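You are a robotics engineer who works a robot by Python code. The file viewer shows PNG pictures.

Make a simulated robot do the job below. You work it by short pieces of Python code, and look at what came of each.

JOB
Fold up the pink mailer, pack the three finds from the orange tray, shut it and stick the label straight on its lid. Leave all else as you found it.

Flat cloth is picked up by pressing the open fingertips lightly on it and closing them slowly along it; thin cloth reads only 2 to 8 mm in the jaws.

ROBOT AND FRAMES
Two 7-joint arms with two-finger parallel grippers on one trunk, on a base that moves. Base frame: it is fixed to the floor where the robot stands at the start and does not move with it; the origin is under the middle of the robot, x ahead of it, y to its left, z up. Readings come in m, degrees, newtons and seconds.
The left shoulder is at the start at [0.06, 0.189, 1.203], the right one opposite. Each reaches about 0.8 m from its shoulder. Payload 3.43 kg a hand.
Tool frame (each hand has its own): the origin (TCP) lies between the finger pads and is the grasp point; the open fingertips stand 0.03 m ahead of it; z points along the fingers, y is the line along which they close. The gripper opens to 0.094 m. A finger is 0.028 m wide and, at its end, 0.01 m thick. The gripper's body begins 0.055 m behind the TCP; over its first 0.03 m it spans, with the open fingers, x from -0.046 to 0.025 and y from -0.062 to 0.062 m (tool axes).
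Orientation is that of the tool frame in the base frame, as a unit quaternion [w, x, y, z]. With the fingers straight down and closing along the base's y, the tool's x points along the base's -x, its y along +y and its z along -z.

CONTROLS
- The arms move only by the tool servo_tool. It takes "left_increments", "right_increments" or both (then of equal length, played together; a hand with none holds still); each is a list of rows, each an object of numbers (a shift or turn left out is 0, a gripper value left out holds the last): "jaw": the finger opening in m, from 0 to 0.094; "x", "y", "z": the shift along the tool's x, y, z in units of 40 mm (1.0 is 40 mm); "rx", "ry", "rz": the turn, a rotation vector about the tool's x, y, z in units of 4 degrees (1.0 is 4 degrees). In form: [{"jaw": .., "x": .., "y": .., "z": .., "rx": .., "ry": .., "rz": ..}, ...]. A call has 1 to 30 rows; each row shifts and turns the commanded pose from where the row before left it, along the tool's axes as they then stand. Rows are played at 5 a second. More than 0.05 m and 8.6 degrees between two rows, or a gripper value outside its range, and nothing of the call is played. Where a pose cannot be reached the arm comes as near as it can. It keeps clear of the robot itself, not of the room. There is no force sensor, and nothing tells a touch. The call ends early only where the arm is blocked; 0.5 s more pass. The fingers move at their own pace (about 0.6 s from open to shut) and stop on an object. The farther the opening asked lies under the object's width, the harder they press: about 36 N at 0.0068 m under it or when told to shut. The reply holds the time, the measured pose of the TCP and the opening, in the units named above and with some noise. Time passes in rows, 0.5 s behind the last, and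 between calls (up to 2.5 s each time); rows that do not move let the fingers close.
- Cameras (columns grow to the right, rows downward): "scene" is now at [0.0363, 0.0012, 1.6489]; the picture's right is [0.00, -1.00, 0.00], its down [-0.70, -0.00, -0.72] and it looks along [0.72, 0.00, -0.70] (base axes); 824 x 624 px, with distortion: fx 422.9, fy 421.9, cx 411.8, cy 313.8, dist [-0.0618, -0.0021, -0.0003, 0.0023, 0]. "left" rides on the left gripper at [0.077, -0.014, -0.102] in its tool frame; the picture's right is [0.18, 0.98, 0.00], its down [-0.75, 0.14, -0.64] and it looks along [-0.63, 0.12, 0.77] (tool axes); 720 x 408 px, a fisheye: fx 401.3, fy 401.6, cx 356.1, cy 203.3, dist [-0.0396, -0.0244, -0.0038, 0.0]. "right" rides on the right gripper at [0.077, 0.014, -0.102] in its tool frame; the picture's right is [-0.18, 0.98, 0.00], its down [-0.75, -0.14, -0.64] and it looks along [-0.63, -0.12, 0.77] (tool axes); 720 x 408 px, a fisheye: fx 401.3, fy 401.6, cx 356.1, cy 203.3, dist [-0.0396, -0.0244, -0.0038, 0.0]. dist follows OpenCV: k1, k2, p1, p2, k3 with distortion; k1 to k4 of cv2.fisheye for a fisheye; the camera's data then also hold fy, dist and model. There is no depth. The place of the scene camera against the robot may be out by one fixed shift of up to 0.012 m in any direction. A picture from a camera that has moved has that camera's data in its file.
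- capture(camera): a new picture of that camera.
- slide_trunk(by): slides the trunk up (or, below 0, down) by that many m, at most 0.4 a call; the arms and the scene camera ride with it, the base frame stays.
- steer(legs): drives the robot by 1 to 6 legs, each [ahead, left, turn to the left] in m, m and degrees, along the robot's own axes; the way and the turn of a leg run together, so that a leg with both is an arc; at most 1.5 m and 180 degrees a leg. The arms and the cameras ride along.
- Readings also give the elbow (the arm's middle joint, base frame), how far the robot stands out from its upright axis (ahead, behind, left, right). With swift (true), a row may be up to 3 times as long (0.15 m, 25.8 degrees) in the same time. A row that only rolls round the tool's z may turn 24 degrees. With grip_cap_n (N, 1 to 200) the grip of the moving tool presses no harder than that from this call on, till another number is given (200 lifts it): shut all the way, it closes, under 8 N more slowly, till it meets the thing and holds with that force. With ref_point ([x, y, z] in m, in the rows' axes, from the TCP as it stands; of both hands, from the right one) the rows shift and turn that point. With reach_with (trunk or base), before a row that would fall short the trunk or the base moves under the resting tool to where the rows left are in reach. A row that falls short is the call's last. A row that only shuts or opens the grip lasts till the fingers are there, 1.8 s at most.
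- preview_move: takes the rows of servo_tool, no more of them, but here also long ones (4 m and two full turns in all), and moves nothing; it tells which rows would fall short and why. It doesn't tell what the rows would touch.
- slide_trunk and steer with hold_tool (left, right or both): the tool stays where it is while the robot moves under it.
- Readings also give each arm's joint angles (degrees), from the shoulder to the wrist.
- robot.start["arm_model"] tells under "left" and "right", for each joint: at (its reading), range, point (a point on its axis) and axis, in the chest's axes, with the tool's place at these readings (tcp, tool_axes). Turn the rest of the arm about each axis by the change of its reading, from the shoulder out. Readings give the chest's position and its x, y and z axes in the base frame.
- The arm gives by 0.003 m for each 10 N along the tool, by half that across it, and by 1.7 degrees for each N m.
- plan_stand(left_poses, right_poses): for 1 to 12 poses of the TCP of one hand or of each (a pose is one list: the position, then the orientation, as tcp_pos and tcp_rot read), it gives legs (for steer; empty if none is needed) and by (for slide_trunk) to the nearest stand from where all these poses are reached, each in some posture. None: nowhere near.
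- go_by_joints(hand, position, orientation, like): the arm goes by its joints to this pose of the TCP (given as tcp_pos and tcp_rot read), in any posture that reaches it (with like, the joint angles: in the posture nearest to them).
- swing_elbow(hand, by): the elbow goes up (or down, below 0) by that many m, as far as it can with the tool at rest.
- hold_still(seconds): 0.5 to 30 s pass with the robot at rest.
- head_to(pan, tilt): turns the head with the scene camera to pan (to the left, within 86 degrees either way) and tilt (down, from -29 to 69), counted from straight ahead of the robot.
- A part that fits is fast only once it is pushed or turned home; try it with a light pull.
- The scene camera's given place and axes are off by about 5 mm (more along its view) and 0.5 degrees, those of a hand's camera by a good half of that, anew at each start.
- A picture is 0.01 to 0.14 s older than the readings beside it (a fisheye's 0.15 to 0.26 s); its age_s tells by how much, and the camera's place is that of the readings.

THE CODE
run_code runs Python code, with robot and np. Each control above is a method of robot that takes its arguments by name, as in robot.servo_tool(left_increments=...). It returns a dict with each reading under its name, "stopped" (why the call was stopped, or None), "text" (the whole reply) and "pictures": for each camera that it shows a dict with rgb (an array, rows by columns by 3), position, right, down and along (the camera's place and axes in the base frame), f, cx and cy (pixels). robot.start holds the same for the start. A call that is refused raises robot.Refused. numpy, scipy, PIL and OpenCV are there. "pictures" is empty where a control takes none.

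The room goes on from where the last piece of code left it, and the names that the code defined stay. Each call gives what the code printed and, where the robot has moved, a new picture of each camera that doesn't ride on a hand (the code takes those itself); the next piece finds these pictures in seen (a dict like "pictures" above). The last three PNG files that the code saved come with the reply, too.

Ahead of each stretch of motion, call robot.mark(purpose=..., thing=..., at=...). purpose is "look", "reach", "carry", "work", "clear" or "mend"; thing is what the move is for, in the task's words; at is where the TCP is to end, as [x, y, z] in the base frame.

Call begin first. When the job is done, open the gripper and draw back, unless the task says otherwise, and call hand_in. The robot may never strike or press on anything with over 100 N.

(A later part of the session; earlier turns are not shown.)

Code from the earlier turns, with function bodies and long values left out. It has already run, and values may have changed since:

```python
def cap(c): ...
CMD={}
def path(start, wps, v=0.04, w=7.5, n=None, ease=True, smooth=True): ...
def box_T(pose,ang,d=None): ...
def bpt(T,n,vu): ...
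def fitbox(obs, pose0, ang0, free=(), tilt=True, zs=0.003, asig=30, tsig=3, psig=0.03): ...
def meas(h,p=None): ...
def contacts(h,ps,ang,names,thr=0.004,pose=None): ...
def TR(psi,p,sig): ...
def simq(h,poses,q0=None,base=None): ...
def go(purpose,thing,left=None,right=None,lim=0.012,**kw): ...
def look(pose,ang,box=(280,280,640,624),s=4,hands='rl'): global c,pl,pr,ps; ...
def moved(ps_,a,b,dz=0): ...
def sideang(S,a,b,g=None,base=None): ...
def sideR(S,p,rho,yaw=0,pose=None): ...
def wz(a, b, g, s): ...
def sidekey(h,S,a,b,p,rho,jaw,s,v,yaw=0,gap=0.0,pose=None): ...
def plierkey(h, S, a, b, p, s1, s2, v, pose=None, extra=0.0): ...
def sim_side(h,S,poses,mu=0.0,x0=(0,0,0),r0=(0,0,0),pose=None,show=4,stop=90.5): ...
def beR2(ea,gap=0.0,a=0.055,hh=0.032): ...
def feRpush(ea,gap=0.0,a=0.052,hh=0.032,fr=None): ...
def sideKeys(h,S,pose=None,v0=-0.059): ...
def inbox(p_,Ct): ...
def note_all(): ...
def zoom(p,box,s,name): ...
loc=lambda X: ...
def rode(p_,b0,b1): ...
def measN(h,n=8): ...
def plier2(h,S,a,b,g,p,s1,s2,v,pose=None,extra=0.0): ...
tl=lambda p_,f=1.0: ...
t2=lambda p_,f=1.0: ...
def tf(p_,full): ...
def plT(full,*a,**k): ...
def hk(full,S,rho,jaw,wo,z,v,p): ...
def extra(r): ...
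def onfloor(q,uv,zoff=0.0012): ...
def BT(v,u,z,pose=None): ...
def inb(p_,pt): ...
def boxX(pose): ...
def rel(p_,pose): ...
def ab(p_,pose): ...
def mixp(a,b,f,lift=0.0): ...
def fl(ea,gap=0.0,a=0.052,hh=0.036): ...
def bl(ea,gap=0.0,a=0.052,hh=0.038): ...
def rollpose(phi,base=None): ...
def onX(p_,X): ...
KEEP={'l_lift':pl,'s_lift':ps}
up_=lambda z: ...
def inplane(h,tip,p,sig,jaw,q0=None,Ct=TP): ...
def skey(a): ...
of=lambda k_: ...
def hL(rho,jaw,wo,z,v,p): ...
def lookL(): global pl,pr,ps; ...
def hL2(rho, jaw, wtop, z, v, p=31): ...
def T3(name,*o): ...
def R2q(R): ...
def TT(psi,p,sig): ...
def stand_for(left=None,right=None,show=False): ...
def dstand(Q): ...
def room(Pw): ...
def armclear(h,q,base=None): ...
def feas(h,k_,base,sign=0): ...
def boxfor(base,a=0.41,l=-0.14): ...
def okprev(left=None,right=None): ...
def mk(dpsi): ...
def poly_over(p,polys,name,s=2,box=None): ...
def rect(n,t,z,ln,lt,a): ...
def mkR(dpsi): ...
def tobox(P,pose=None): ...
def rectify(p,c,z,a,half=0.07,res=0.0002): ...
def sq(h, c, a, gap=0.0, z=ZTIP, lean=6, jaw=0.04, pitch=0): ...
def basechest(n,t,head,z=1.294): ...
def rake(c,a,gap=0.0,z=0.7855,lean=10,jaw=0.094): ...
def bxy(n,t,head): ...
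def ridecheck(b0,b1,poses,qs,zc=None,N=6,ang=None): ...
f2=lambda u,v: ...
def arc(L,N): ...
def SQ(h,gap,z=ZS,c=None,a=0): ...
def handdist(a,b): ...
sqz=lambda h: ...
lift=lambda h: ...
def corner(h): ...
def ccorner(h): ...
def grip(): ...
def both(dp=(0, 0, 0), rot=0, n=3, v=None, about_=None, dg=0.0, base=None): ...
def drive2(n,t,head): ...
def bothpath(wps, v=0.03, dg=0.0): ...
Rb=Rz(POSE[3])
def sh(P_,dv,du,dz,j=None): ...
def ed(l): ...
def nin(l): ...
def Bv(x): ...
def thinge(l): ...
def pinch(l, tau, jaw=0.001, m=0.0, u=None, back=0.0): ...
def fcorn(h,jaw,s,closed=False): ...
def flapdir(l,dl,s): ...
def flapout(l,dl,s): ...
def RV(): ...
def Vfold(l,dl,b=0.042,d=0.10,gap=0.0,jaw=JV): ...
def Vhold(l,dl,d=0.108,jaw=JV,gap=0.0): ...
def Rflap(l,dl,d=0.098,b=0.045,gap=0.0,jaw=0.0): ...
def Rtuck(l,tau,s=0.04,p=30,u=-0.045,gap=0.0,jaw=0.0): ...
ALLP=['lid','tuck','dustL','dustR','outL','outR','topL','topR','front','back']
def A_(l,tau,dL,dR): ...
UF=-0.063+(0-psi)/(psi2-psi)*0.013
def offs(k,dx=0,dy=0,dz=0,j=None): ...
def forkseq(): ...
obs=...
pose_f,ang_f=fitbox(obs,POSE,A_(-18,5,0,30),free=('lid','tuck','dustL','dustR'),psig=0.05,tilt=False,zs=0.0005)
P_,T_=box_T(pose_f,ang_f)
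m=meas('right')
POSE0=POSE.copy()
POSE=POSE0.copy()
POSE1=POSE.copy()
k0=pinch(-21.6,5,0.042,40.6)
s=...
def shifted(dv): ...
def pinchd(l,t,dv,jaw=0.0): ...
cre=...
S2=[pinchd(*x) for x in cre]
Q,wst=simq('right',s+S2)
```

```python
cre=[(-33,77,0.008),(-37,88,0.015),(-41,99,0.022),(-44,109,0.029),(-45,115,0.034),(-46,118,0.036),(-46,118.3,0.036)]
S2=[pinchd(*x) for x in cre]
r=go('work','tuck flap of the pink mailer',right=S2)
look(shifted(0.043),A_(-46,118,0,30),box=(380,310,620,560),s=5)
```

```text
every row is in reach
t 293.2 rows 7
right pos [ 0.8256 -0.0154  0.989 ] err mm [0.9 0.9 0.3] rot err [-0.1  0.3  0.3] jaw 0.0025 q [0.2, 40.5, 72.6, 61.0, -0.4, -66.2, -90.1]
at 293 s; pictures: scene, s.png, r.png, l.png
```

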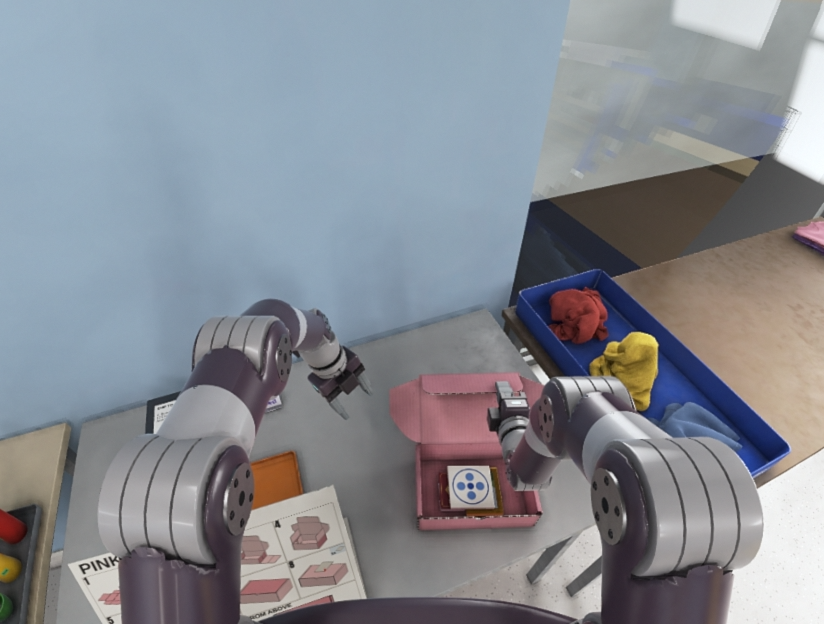

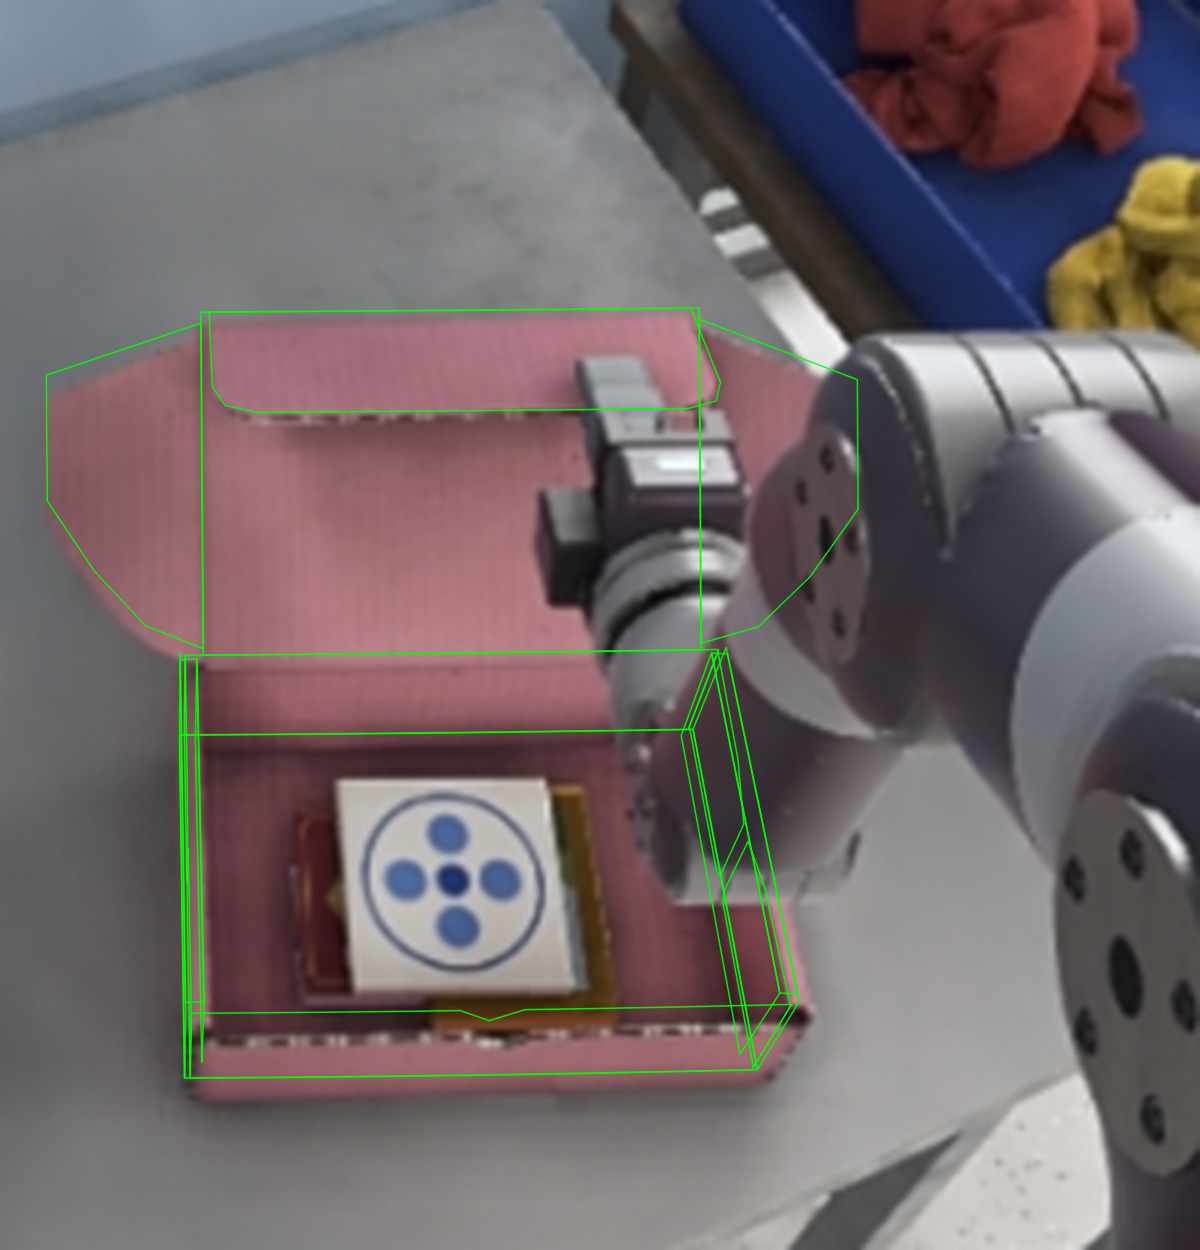

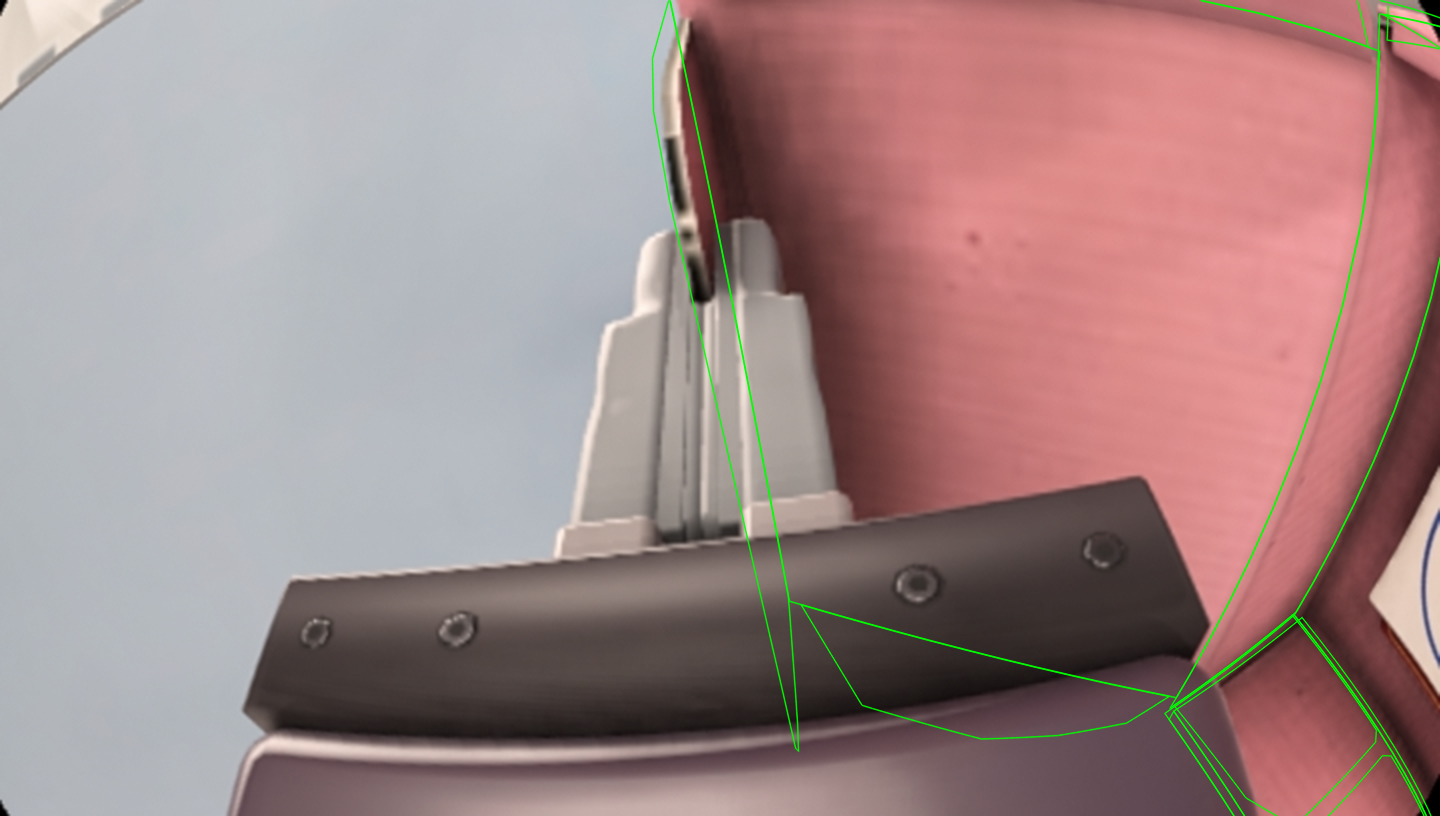

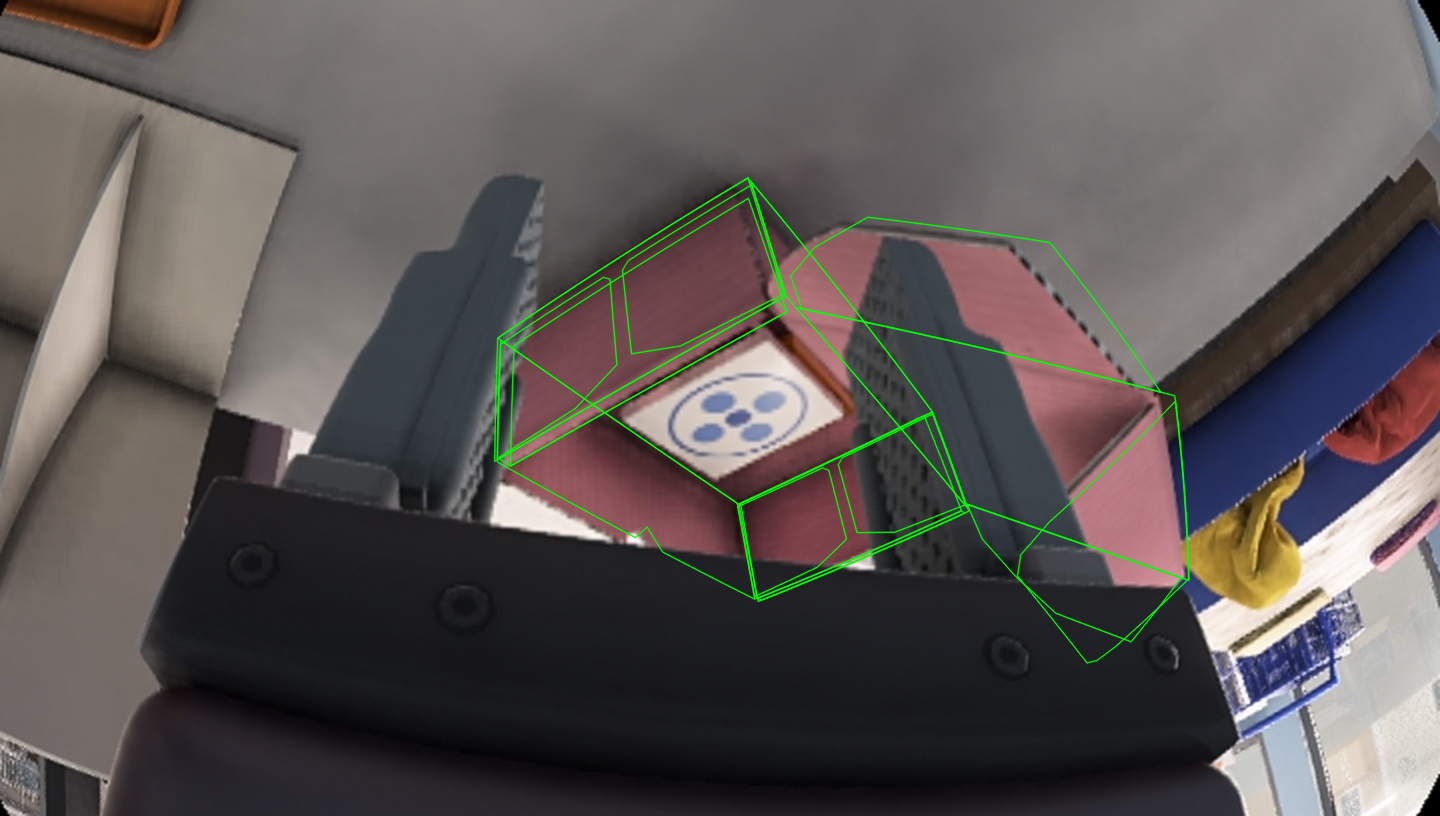

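```python
POSE=shifted(0.036); POSE[:3]+=Rb@np.array([0,-0.001,0]); UF=UF+0.001
def pinchb(l,t,rb=0.0,jaw=0.0):
    k=pinch(l,t,jaw); return (k[0]-Rb@ed(l)*rb,k[1],k[2])
print(np.round(pinchb(-46,118.3)[0]-CMD['right'][0],4))
S3=[pinchb(*x) for x in ((-44,115,0),(-38,108,0),(-30,99,0),(-22,91,0),(-14,84,0.001),(-7,78,0.002),(-1,74,0.003),(2,72,0.003),(2.5,72,0.003))]
r=go('work','lid of the pink mailer',right=S3)
look(POSE,A_(2.5,72,0,30),box=(380,330,620,560),s=5)
```

```text
[0. 0. 0.]
every row is in reach
t 295.4 rows 9
right pos [ 0.708  -0.0236  1.0331] err mm [2.6 0.5 2.7] rot err [ 0.  -0.7  0.2] jaw 0.0023 q [0.3, 22.7, 85.5, 84.2, -0.4, -87.6, -90.2]
at 295 s; pictures: scene, s.png, r.png, l.png
```

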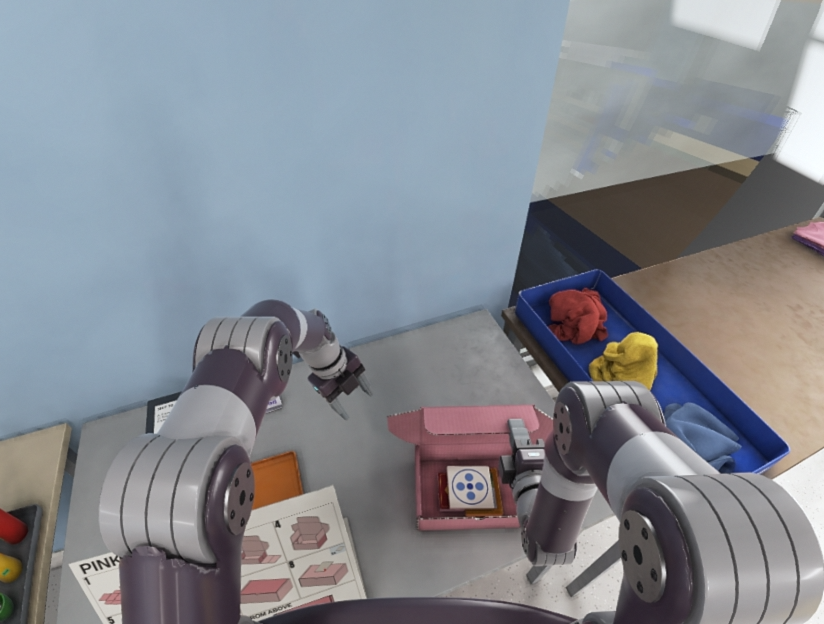

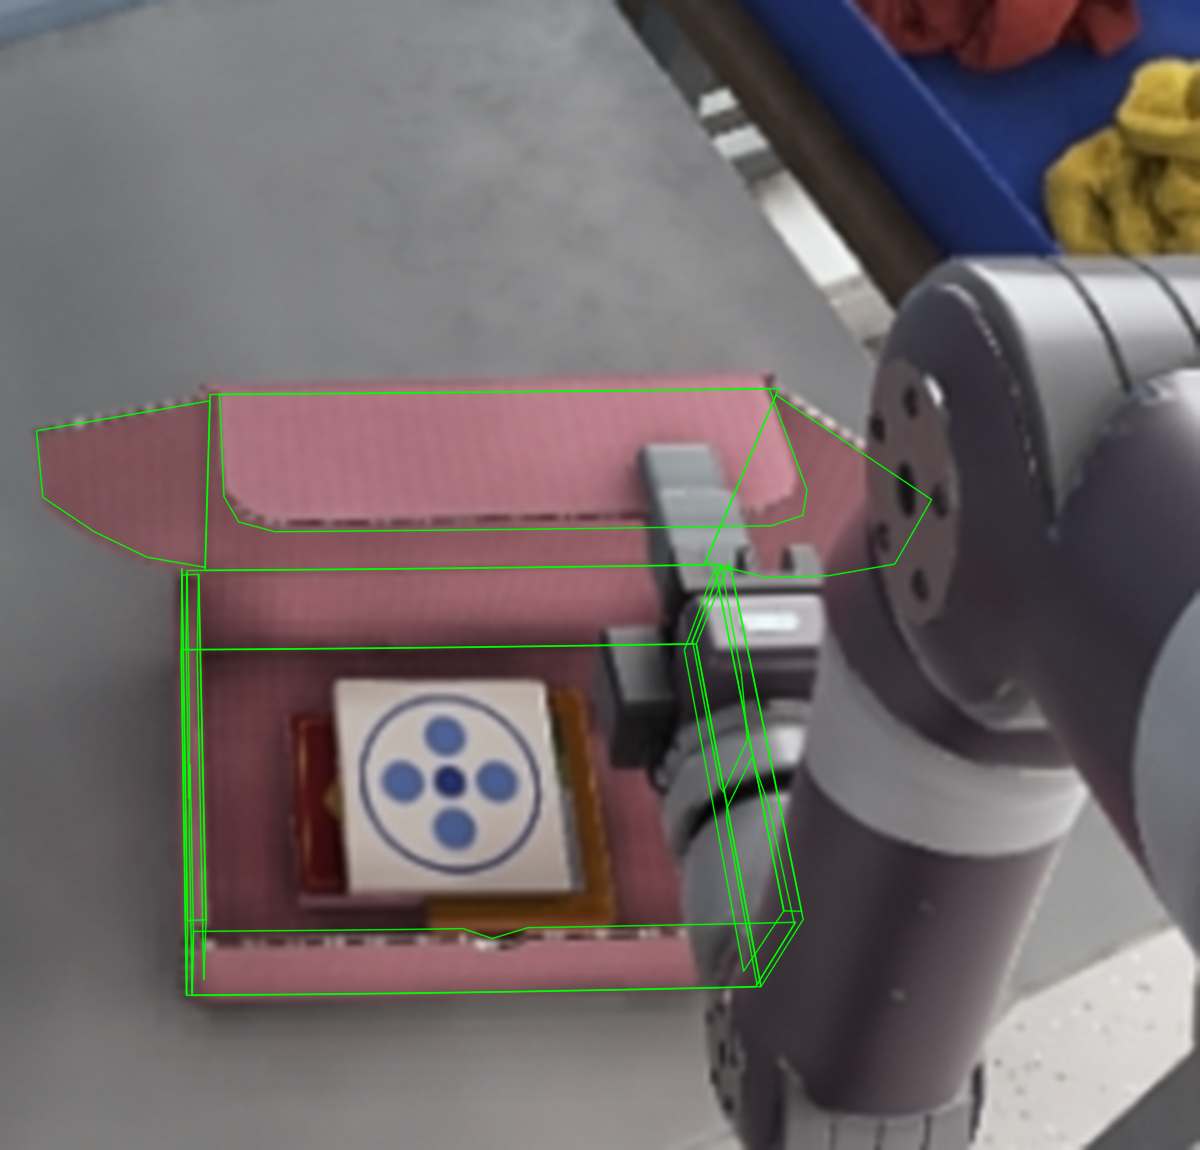

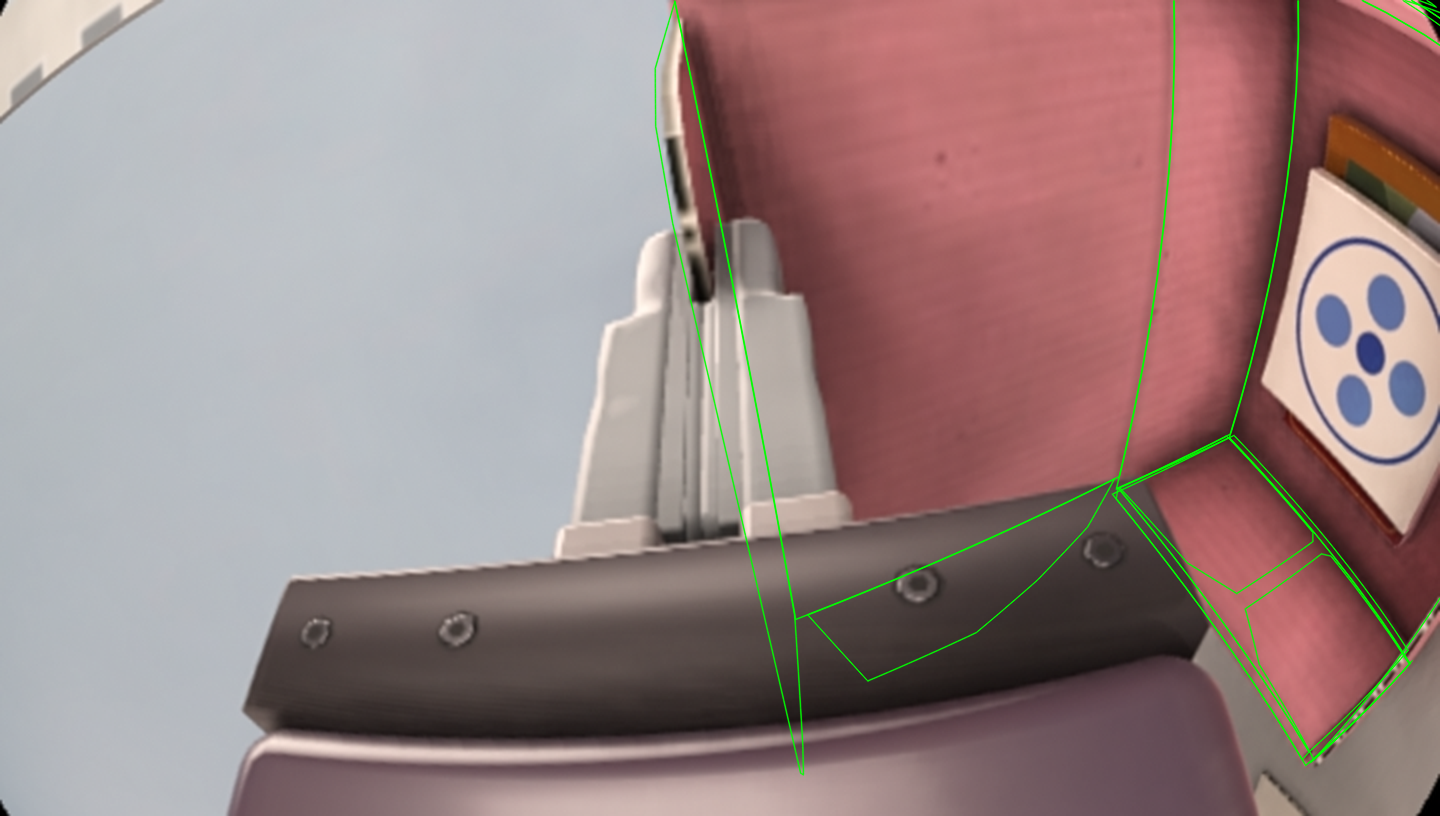

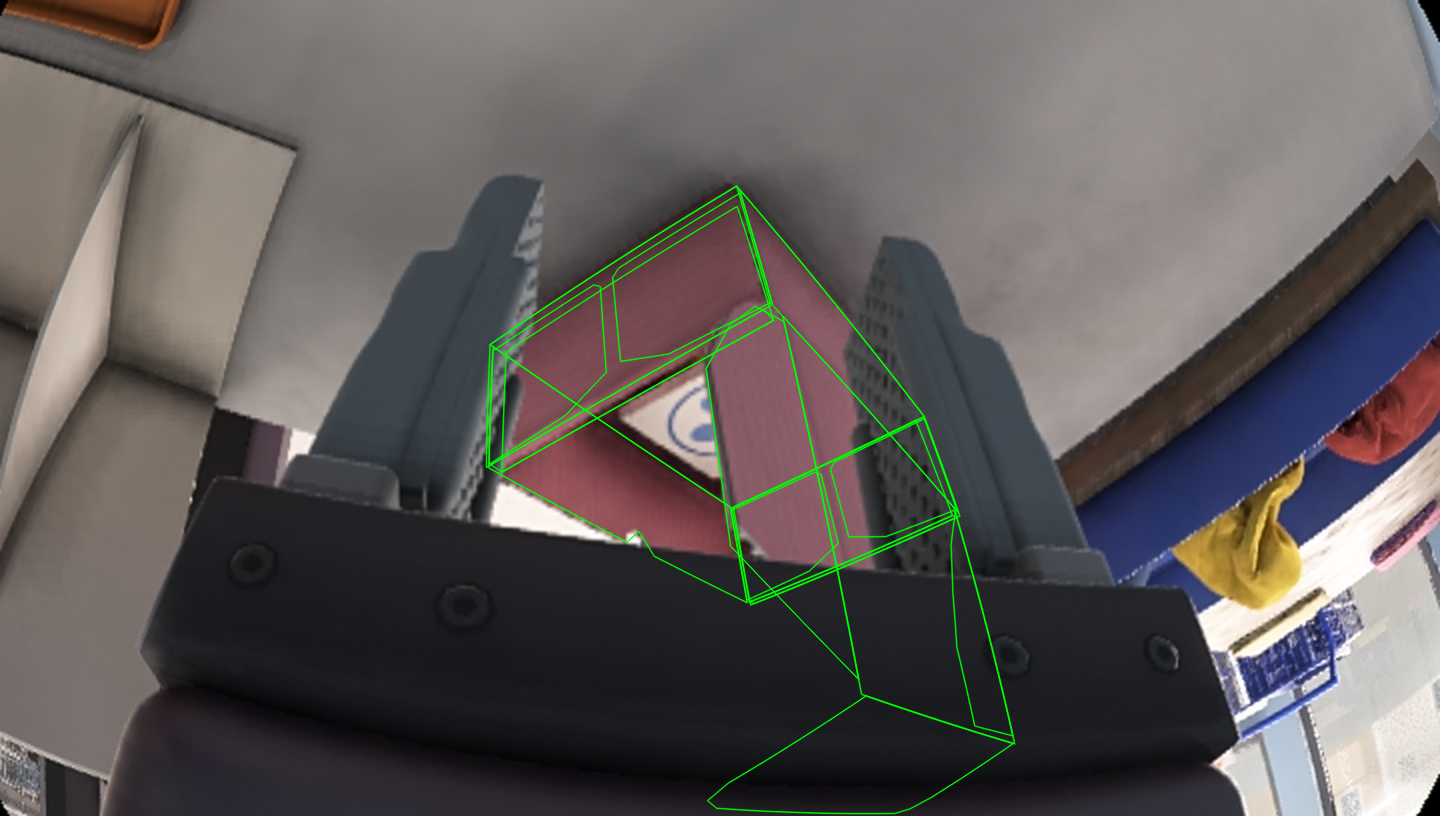

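```python
L0=1.5
for LEANL in (15,20):
  for jw in (0.06,0.07,0.08):
    o=[]
    for l,dl,d in ((L0,58,0.11),(L0,100,0.11),(25,100,0.10),(48,100,0.095),(68,90,0.095)):
        k=Vhold(l,dl,d,jw); o.append((Vhold.info,{a:b_ for a,b_ in contacts('left',k,A_(l,58 if l<60 else 110,dl,30),['tuck','lid','topL','outL'],0.006).items() if a not in('lid:tip',)}))
    print(LEANL,jw,o, feas('left',Vfold(L0,0,b=jw*0.7,jaw=jw,gap=0.01),None,1))
```

```text
15 0.06 [((0.1, 0.05, 0.099), {'tuck:shank': 3.4, 'lid:shank': 2.2}), ((0.1, 0.042, 0.066), {'tuck:body': -1.4, 'tuck:shank': 2.7, 'lid:shank': 2.0}), ((0.108, 0.042, 0.066), {}), ((0.119, 0.036, 0.067), {}), ((0.13, 0.025, 0.073), {})] (16, 0.203)
15 0.07 [((0.098, 0.058, 0.097), {'tuck:shank': 2.4, 'lid:shank': 1.8}), ((0.098, 0.049, 0.058), {'tuck:body': -4.9, 'tuck:shank': 2.7, 'lid:shank': 2.1}), ((0.109, 0.05, 0.058), {}), ((0.123, 0.042, 0.059), {}), ((0.136, 0.029, 0.066), {})] (15, 0.205)
15 0.08 [((0.097, 0.066, 0.095), {'tuck:shank': 2.9, 'lid:shank': 2.2}), ((0.097, 0.056, 0.05), {'tuck:body': -7.2, 'tuck:shank': 2.8, 'lid:shank': 2.0}), ((0.111, 0.057, 0.05), {}), ((0.127, 0.048, 0.051), {}), ((0.142, 0.034, 0.06), {'tuck:tip2': 5.2})] (14, 0.208)
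20 0.06 [((0.097, 0.05, 0.101), {'lid:shank': 1.9}), ((0.097, 0.042, 0.067), {'tuck:body': -0.8, 'tuck:shank': 2.7, 'lid:shank': 2.2}), ((0.105, 0.044, 0.067), {}), ((0.117, 0.038, 0.068), {}), ((0.129, 0.028, 0.074), {})] (16, 0.198)
20 0.07 [((0.094, 0.058, 0.098), {'tuck:shank': 5.5, 'lid:shank': 2.0}), ((0.094, 0.049, 0.059), {'tuck:body': -3.5, 'tuck:shank': 2.7, 'lid:shank': 1.8}), ((0.106, 0.051, 0.059), {}), ((0.12, 0.045, 0.06), {}), ((0.135, 0.033, 0.068), {})] (15, 0.2)
20 0.08 [((0.092, 0.067, 0.096), {'tuck:shank': 4.1, 'lid:shank': 2.1}), ((0.092, 0.057, 0.051), {'tuck:body': -7.7, 'tuck:shank': 2.6, 'lid:shank': 2.0}), ((0.106, 0.059, 0.051), {}), ((0.124, 0.052, 0.052), {}), ((0.14, 0.038, 0.061), {'tuck:tip2': 5.3})] (14, 0.203)
at 295 s; pictures: none, as the robot has not moved
```

```python
LEANL=18; JV=0.06; DL=0.112
k1=Vfold(L0,0,gap=0.016); k1=(k1[0]+Rb@np.array([0,0.055,0.004]),k1[1],JV)
appL=path(CMD['left'],[k1,Vfold(L0,0,b=0.046,gap=0.009)],v=0.03,n=5)
sw=[Vfold(L0,dl,b=b_,gap=g) for dl,b_,g in ((5,0.045,0.002),(20,0.044,0),(37,0.043,0),(54,0.042,0),(70,0.041,0),(85,0.040,0))]+[Vhold(L0,97,DL,gap=0.002),Vhold(L0,104,DL,gap=0.002),Vhold(L0,105,DL,gap=0.002)]
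print([contacts('left',x,A_(L0,72,0,30),ALLP,0.01) for x in appL])
for x,dl in zip(sw,(5,20,37,54,70,85,97,104,105)): print(dl,np.round(tobox(x[0]),3),contacts('left',x,A_(L0,72,dl,30),ALLP,0.004))
Q,wst=simq('left',appL+sw); print(wst,np.round(Q[[0,4,8,-1]]),min(armclear('left',q)['sheet'] for q in Q))
r=go('reach','left dust flap of the pink mailer',left=appL)
if r and not r['stopped']:
    KEEP['l_behind']=cap('left')
    r=go('work','left dust flap of the pink mailer',left=sw)
look(POSE,A_(L0,72,105,30),box=(380,330,620,560),s=5)
```

```text
[{}, {}, {}, {'dustL:shank2': 8.8}, {'dustL:tip2': 9.7, 'dustL:shank2': 6.0}]
5 [0.114 0.151 0.212] {'dustL:tip2': 2.9, 'dustL:shank2': 0.3}
20 [0.1   0.147 0.211] {'dustL:tip2': 2.1, 'dustL:shank2': 2.4}
37 [0.089 0.142 0.211] {'dustL:tip2': 2.0}
54 [0.077 0.136 0.21 ] {'dustL:tip2': 1.8}
70 [0.07  0.127 0.209] {'dustL:tip2': 1.9}
85 [0.068 0.116 0.209] {'lid:tip': 3.3, 'lid:shank': 3.8, 'dustL:tip2': 2.4}
97 [0.069 0.108 0.209] {'lid:tip': 3.6, 'dustL:tip2': 2.7}
104 [0.069 0.103 0.209] {'lid:tip': 3.5, 'lid:shank': 4.0, 'dustL:tip2': 2.2}
105 [0.069 0.102 0.209] {'lid:tip': 3.6, 'dustL:tip2': 2.1}
0.0980821173596094 [[  -2.   51.   36.   50.   23.   45. -149.]
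 [ -12.   56.   33.   46.   26.   45. -142.]
 [ -15.   45.   42.   55.   30.   36. -145.]
 [ -19.   46.   42.   55.   30.   35. -141.]] 0.15807619082407187
every row is in reach
t 296.9 rows 5
left pos [0.8134 0.1958 0.991 ] err mm [-1.4  0.9 -1.1] rot err [ 0.1 -0.1  0.1] jaw 0.0594 q [-11.9, 54.7, 33.9, 46.6, 25.7, 43.8, -141.6]
every row is in reach
t 298.9 rows 9
left pos [0.7638 0.143  0.9878] err mm [ 1.8  0.9 -1.1] rot err [ 0.2 -0.1 -0. ] jaw 0.0598 q [-19.2, 45.8, 41.7, 55.1, 30.1, 35.1, -140.4]
at 299 s; pictures: scene, s.png, r.png, l.png
```

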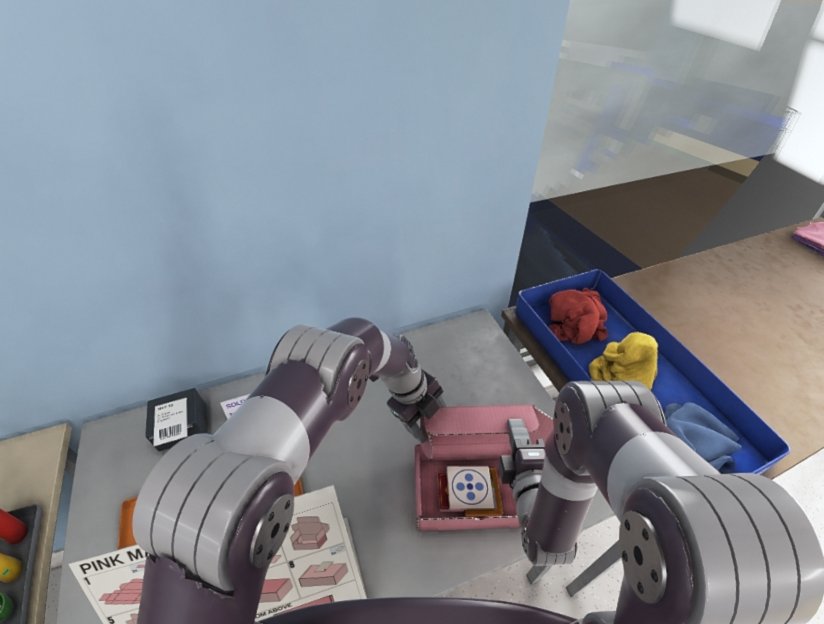

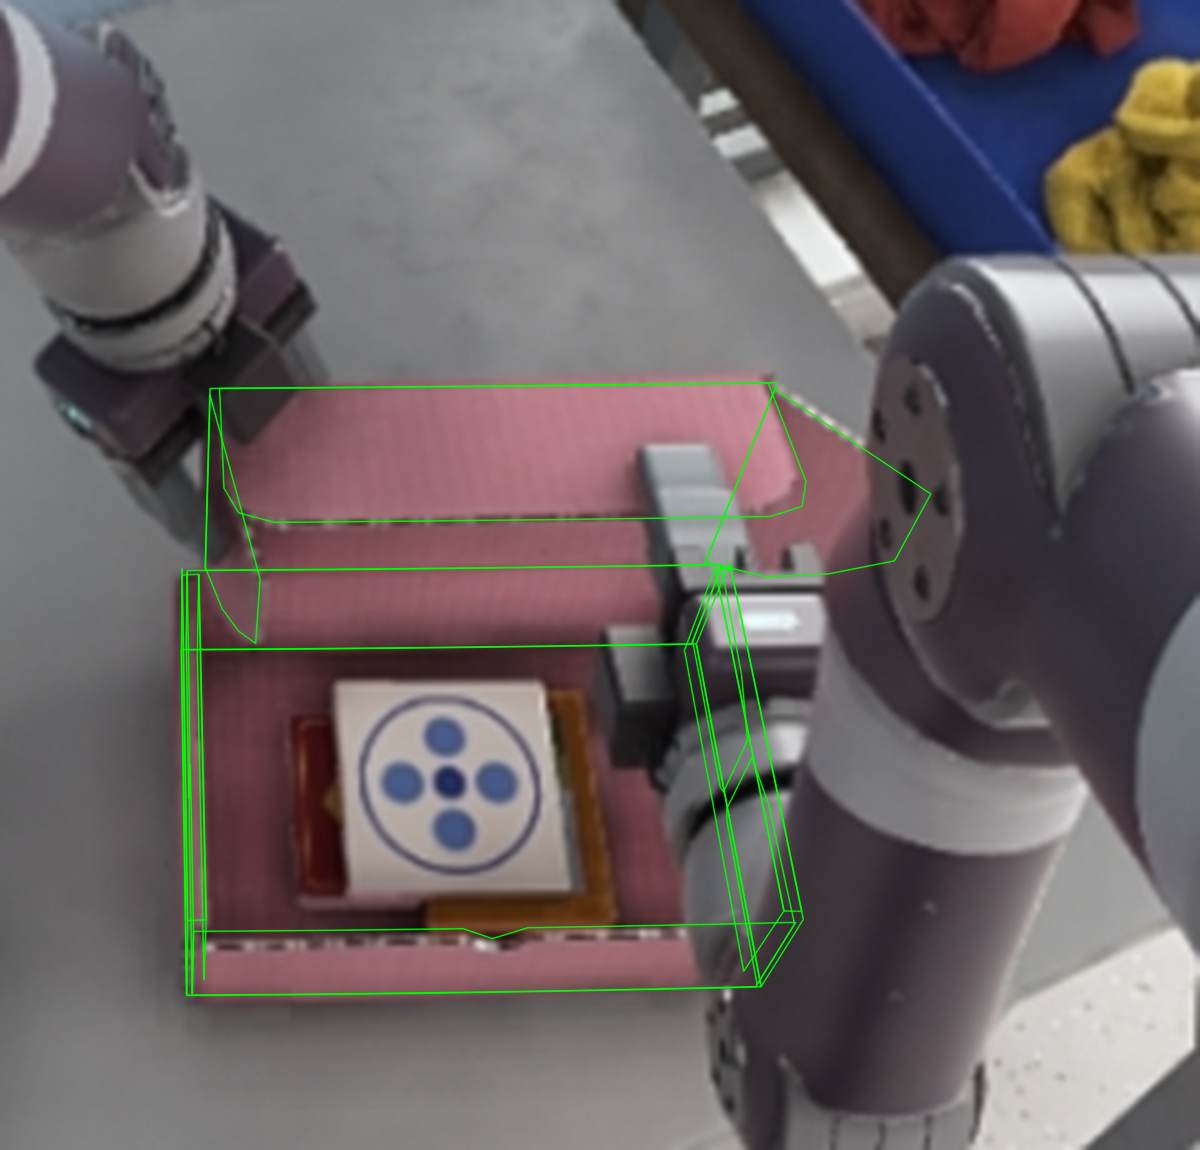

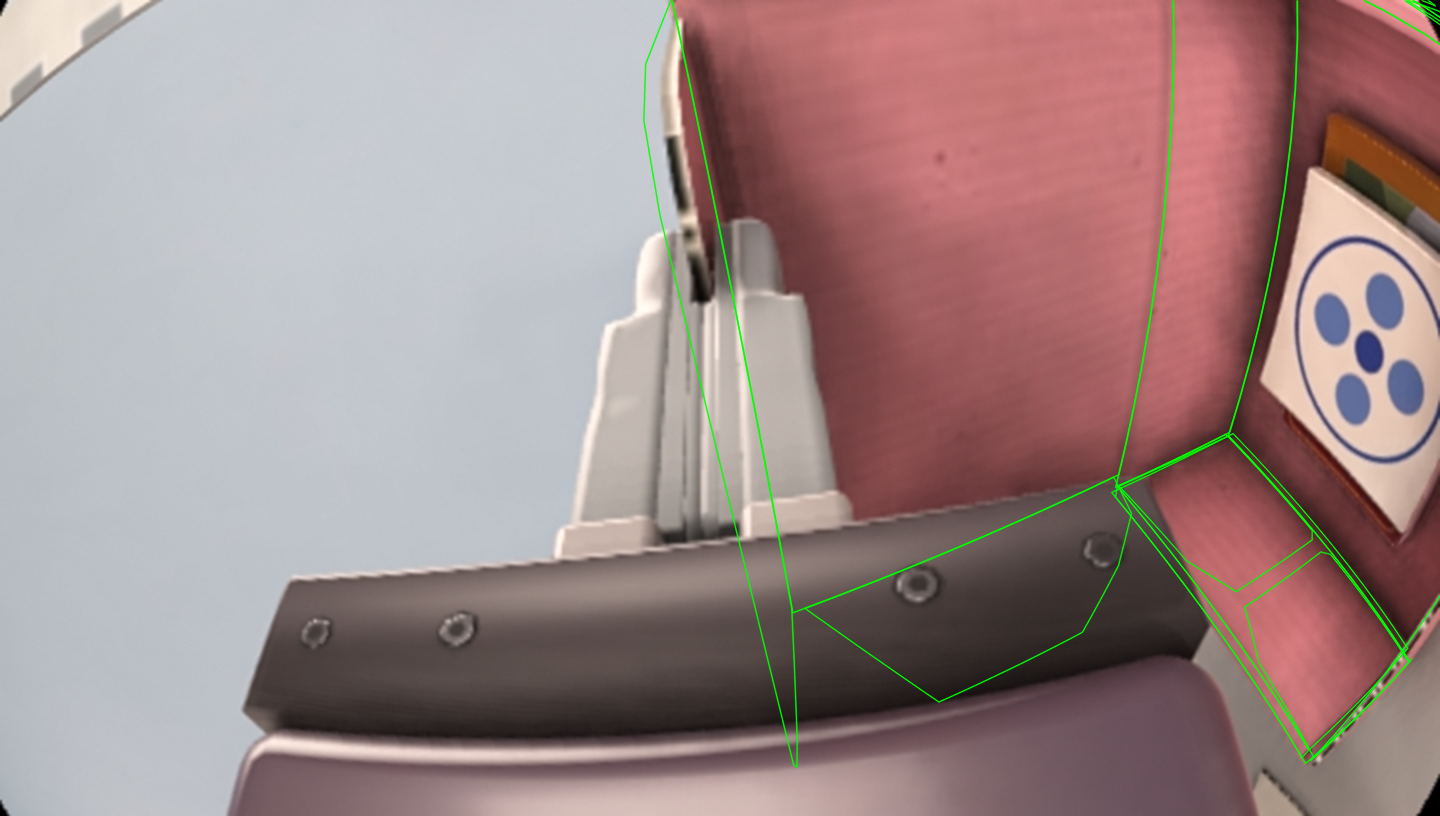

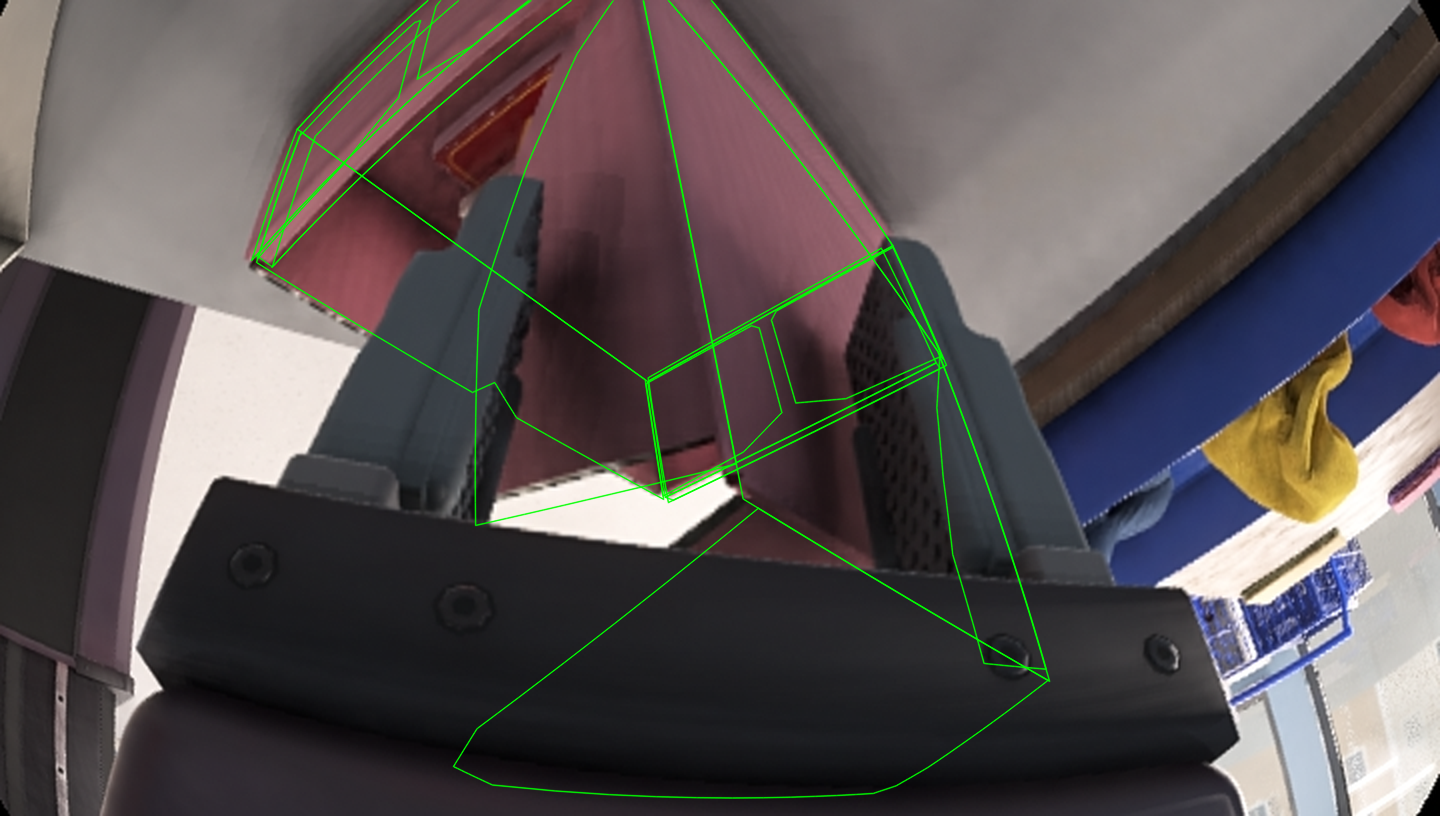

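```python
lb=[Vhold(L0,dl,DL,gap=g) for dl,g in ((97,0.002),(84,0.001),(70,0.0005),(61,0),(60,0))]
C0=CMD['right']
w1=(C0[0]+Rb@np.array([-0.002,-0.004,0.007]),C0[1],0.036)
w2=(C0[0]+Rb@np.array([-0.022,-0.06,0.014]),TR(10,68,100),0.04)
w3=offs(Rflap(L0,30,gap=0.028),dz=-0.045,j=0.012)
w4=Rflap(L0,30,gap=0.008)
rp=[(C0[0]+Rb@np.array([0,0,0.002]),C0[1],0.02),w1]+path(w1,[w2,w3,w4],v=0.028)
for x in rp: print(np.round(tobox(x[0]),3),round(x[2],3),contacts('right',x,A_(L0,60,60,30),ALLP,0.012))
Q,wst=simq('right',rp); print(wst); print(np.round(Q[::2]))
print(okprev(right=rp))
```

```text
[ 0.001 -0.06   0.252] 0.02 {'tuck:tip2': -4.8, 'tuck:shank2': -3.0}
[-0.001 -0.064  0.257] 0.036 {'tuck:tip2': 3.9, 'tuck:shank2': 3.9}
[-0.008 -0.078  0.26 ] 0.037 {'tuck:tip2': 4.7, 'tuck:shank2': 8.8}
[-0.017 -0.102  0.264] 0.039 {'tuck:tip2': 4.4}
[-0.021 -0.124  0.264] 0.039 {'tuck:tip2': 5.3}
[-0.016 -0.148  0.261] 0.034 {}
[-0.003 -0.175  0.254] 0.029 {}
[ 0.012 -0.199  0.244] 0.024 {}
[ 0.028 -0.219  0.233] 0.019 {}
[ 0.041 -0.23   0.221] 0.014 {}
[ 0.048 -0.229  0.209] 0.009 {}
[ 0.053 -0.206  0.194] 0.003 {}
[ 0.055 -0.193  0.187] 0.0 {'dustR:tip': 9.2, 'dustR:shank': 9.3}
0.05292994661361746
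[[   0.   23.   85.   84.    0.  -87.  -90.]
 [   9.   19.   85.   89.  -10.  -86.  -93.]
 [  31.   17.   80.   92.  -40.  -74.  -96.]
 [  43.   24.   68.   84.  -67.  -60.  -88.]
 [  45.   39.   53.   71.  -91.  -55.  -71.]
 [  43.   50.   44.   63. -105.  -55.  -61.]
 [  38.   51.   47.   62.  -99.  -52.  -65.]]
True
at 299 s; pictures: scene
```

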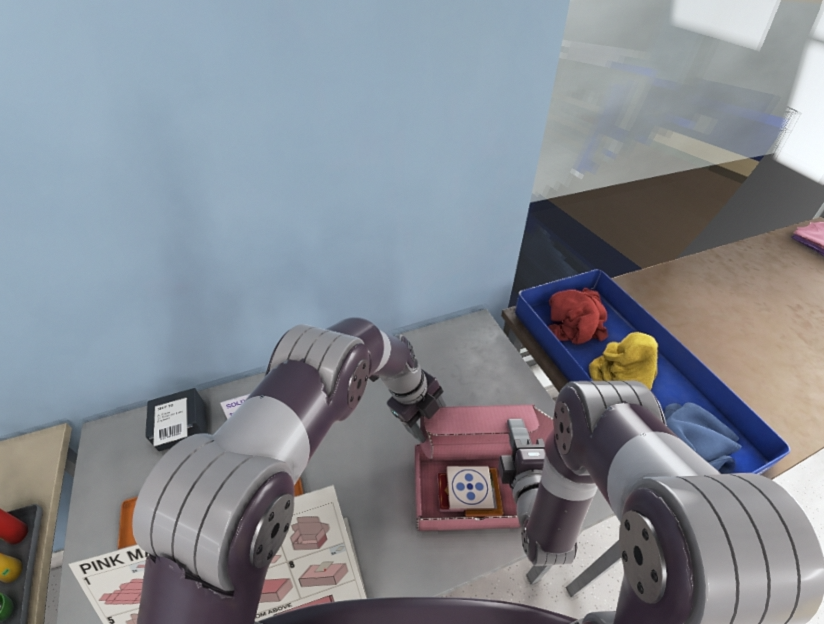

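```python
r=go('work','left dust flap of the pink mailer',left=lb)
C0=CMD['right']
if r and not r['stopped']:
    r=go('clear','tuck flap of the pink mailer',right=[(C0[0],C0[1],0.036)])
    KEEP['s_rel']=cap('scene')
    rp=path((C0[0],C0[1],0.036),[(C0[0]+Rb@np.array([-0.008,-0.015,0.009]),C0[1],0.04),w2,w3,offs(Rflap(L0,30,gap=0.016),dz=-0.012,j=0.0)],v=0.028)
    if r and not r['stopped']: r=go('reach','right dust flap of the pink mailer',right=rp)
look(POSE,A_(L0,58,60,30),box=(380,330,620,560),s=5)
```

```text
every row is in reach
t 300.2 rows 5
left pos [0.7574 0.178  0.9857] err mm [-0.4  1.4 -3.1] rot err [-0.  -0.1  0.1] jaw 0.0597 q [-15.1, 42.6, 44.8, 57.2, 31.8, 34.5, -146.2]
every row is in reach
t 300.8 rows 1
right pos [ 0.7079 -0.0216  1.0323] err mm [2.5 2.5 1.9] rot err [-0.3  0.1 -0. ] jaw 0.0363 q [-0.2, 22.6, 85.3, 84.5, 0.4, -87.0, -90.1]
every row is in reach
t 303.9 rows 10
right pos [ 0.772  -0.1644  0.9789] err mm [4.2 1.3 4.4] rot err [-0.  -0.1  0.1] jaw 0.0 q [39.4, 50.2, 45.5, 63.0, -101.0, -53.0, -63.2]
at 304 s; pictures: scene, s.png, r.png, l.png
```

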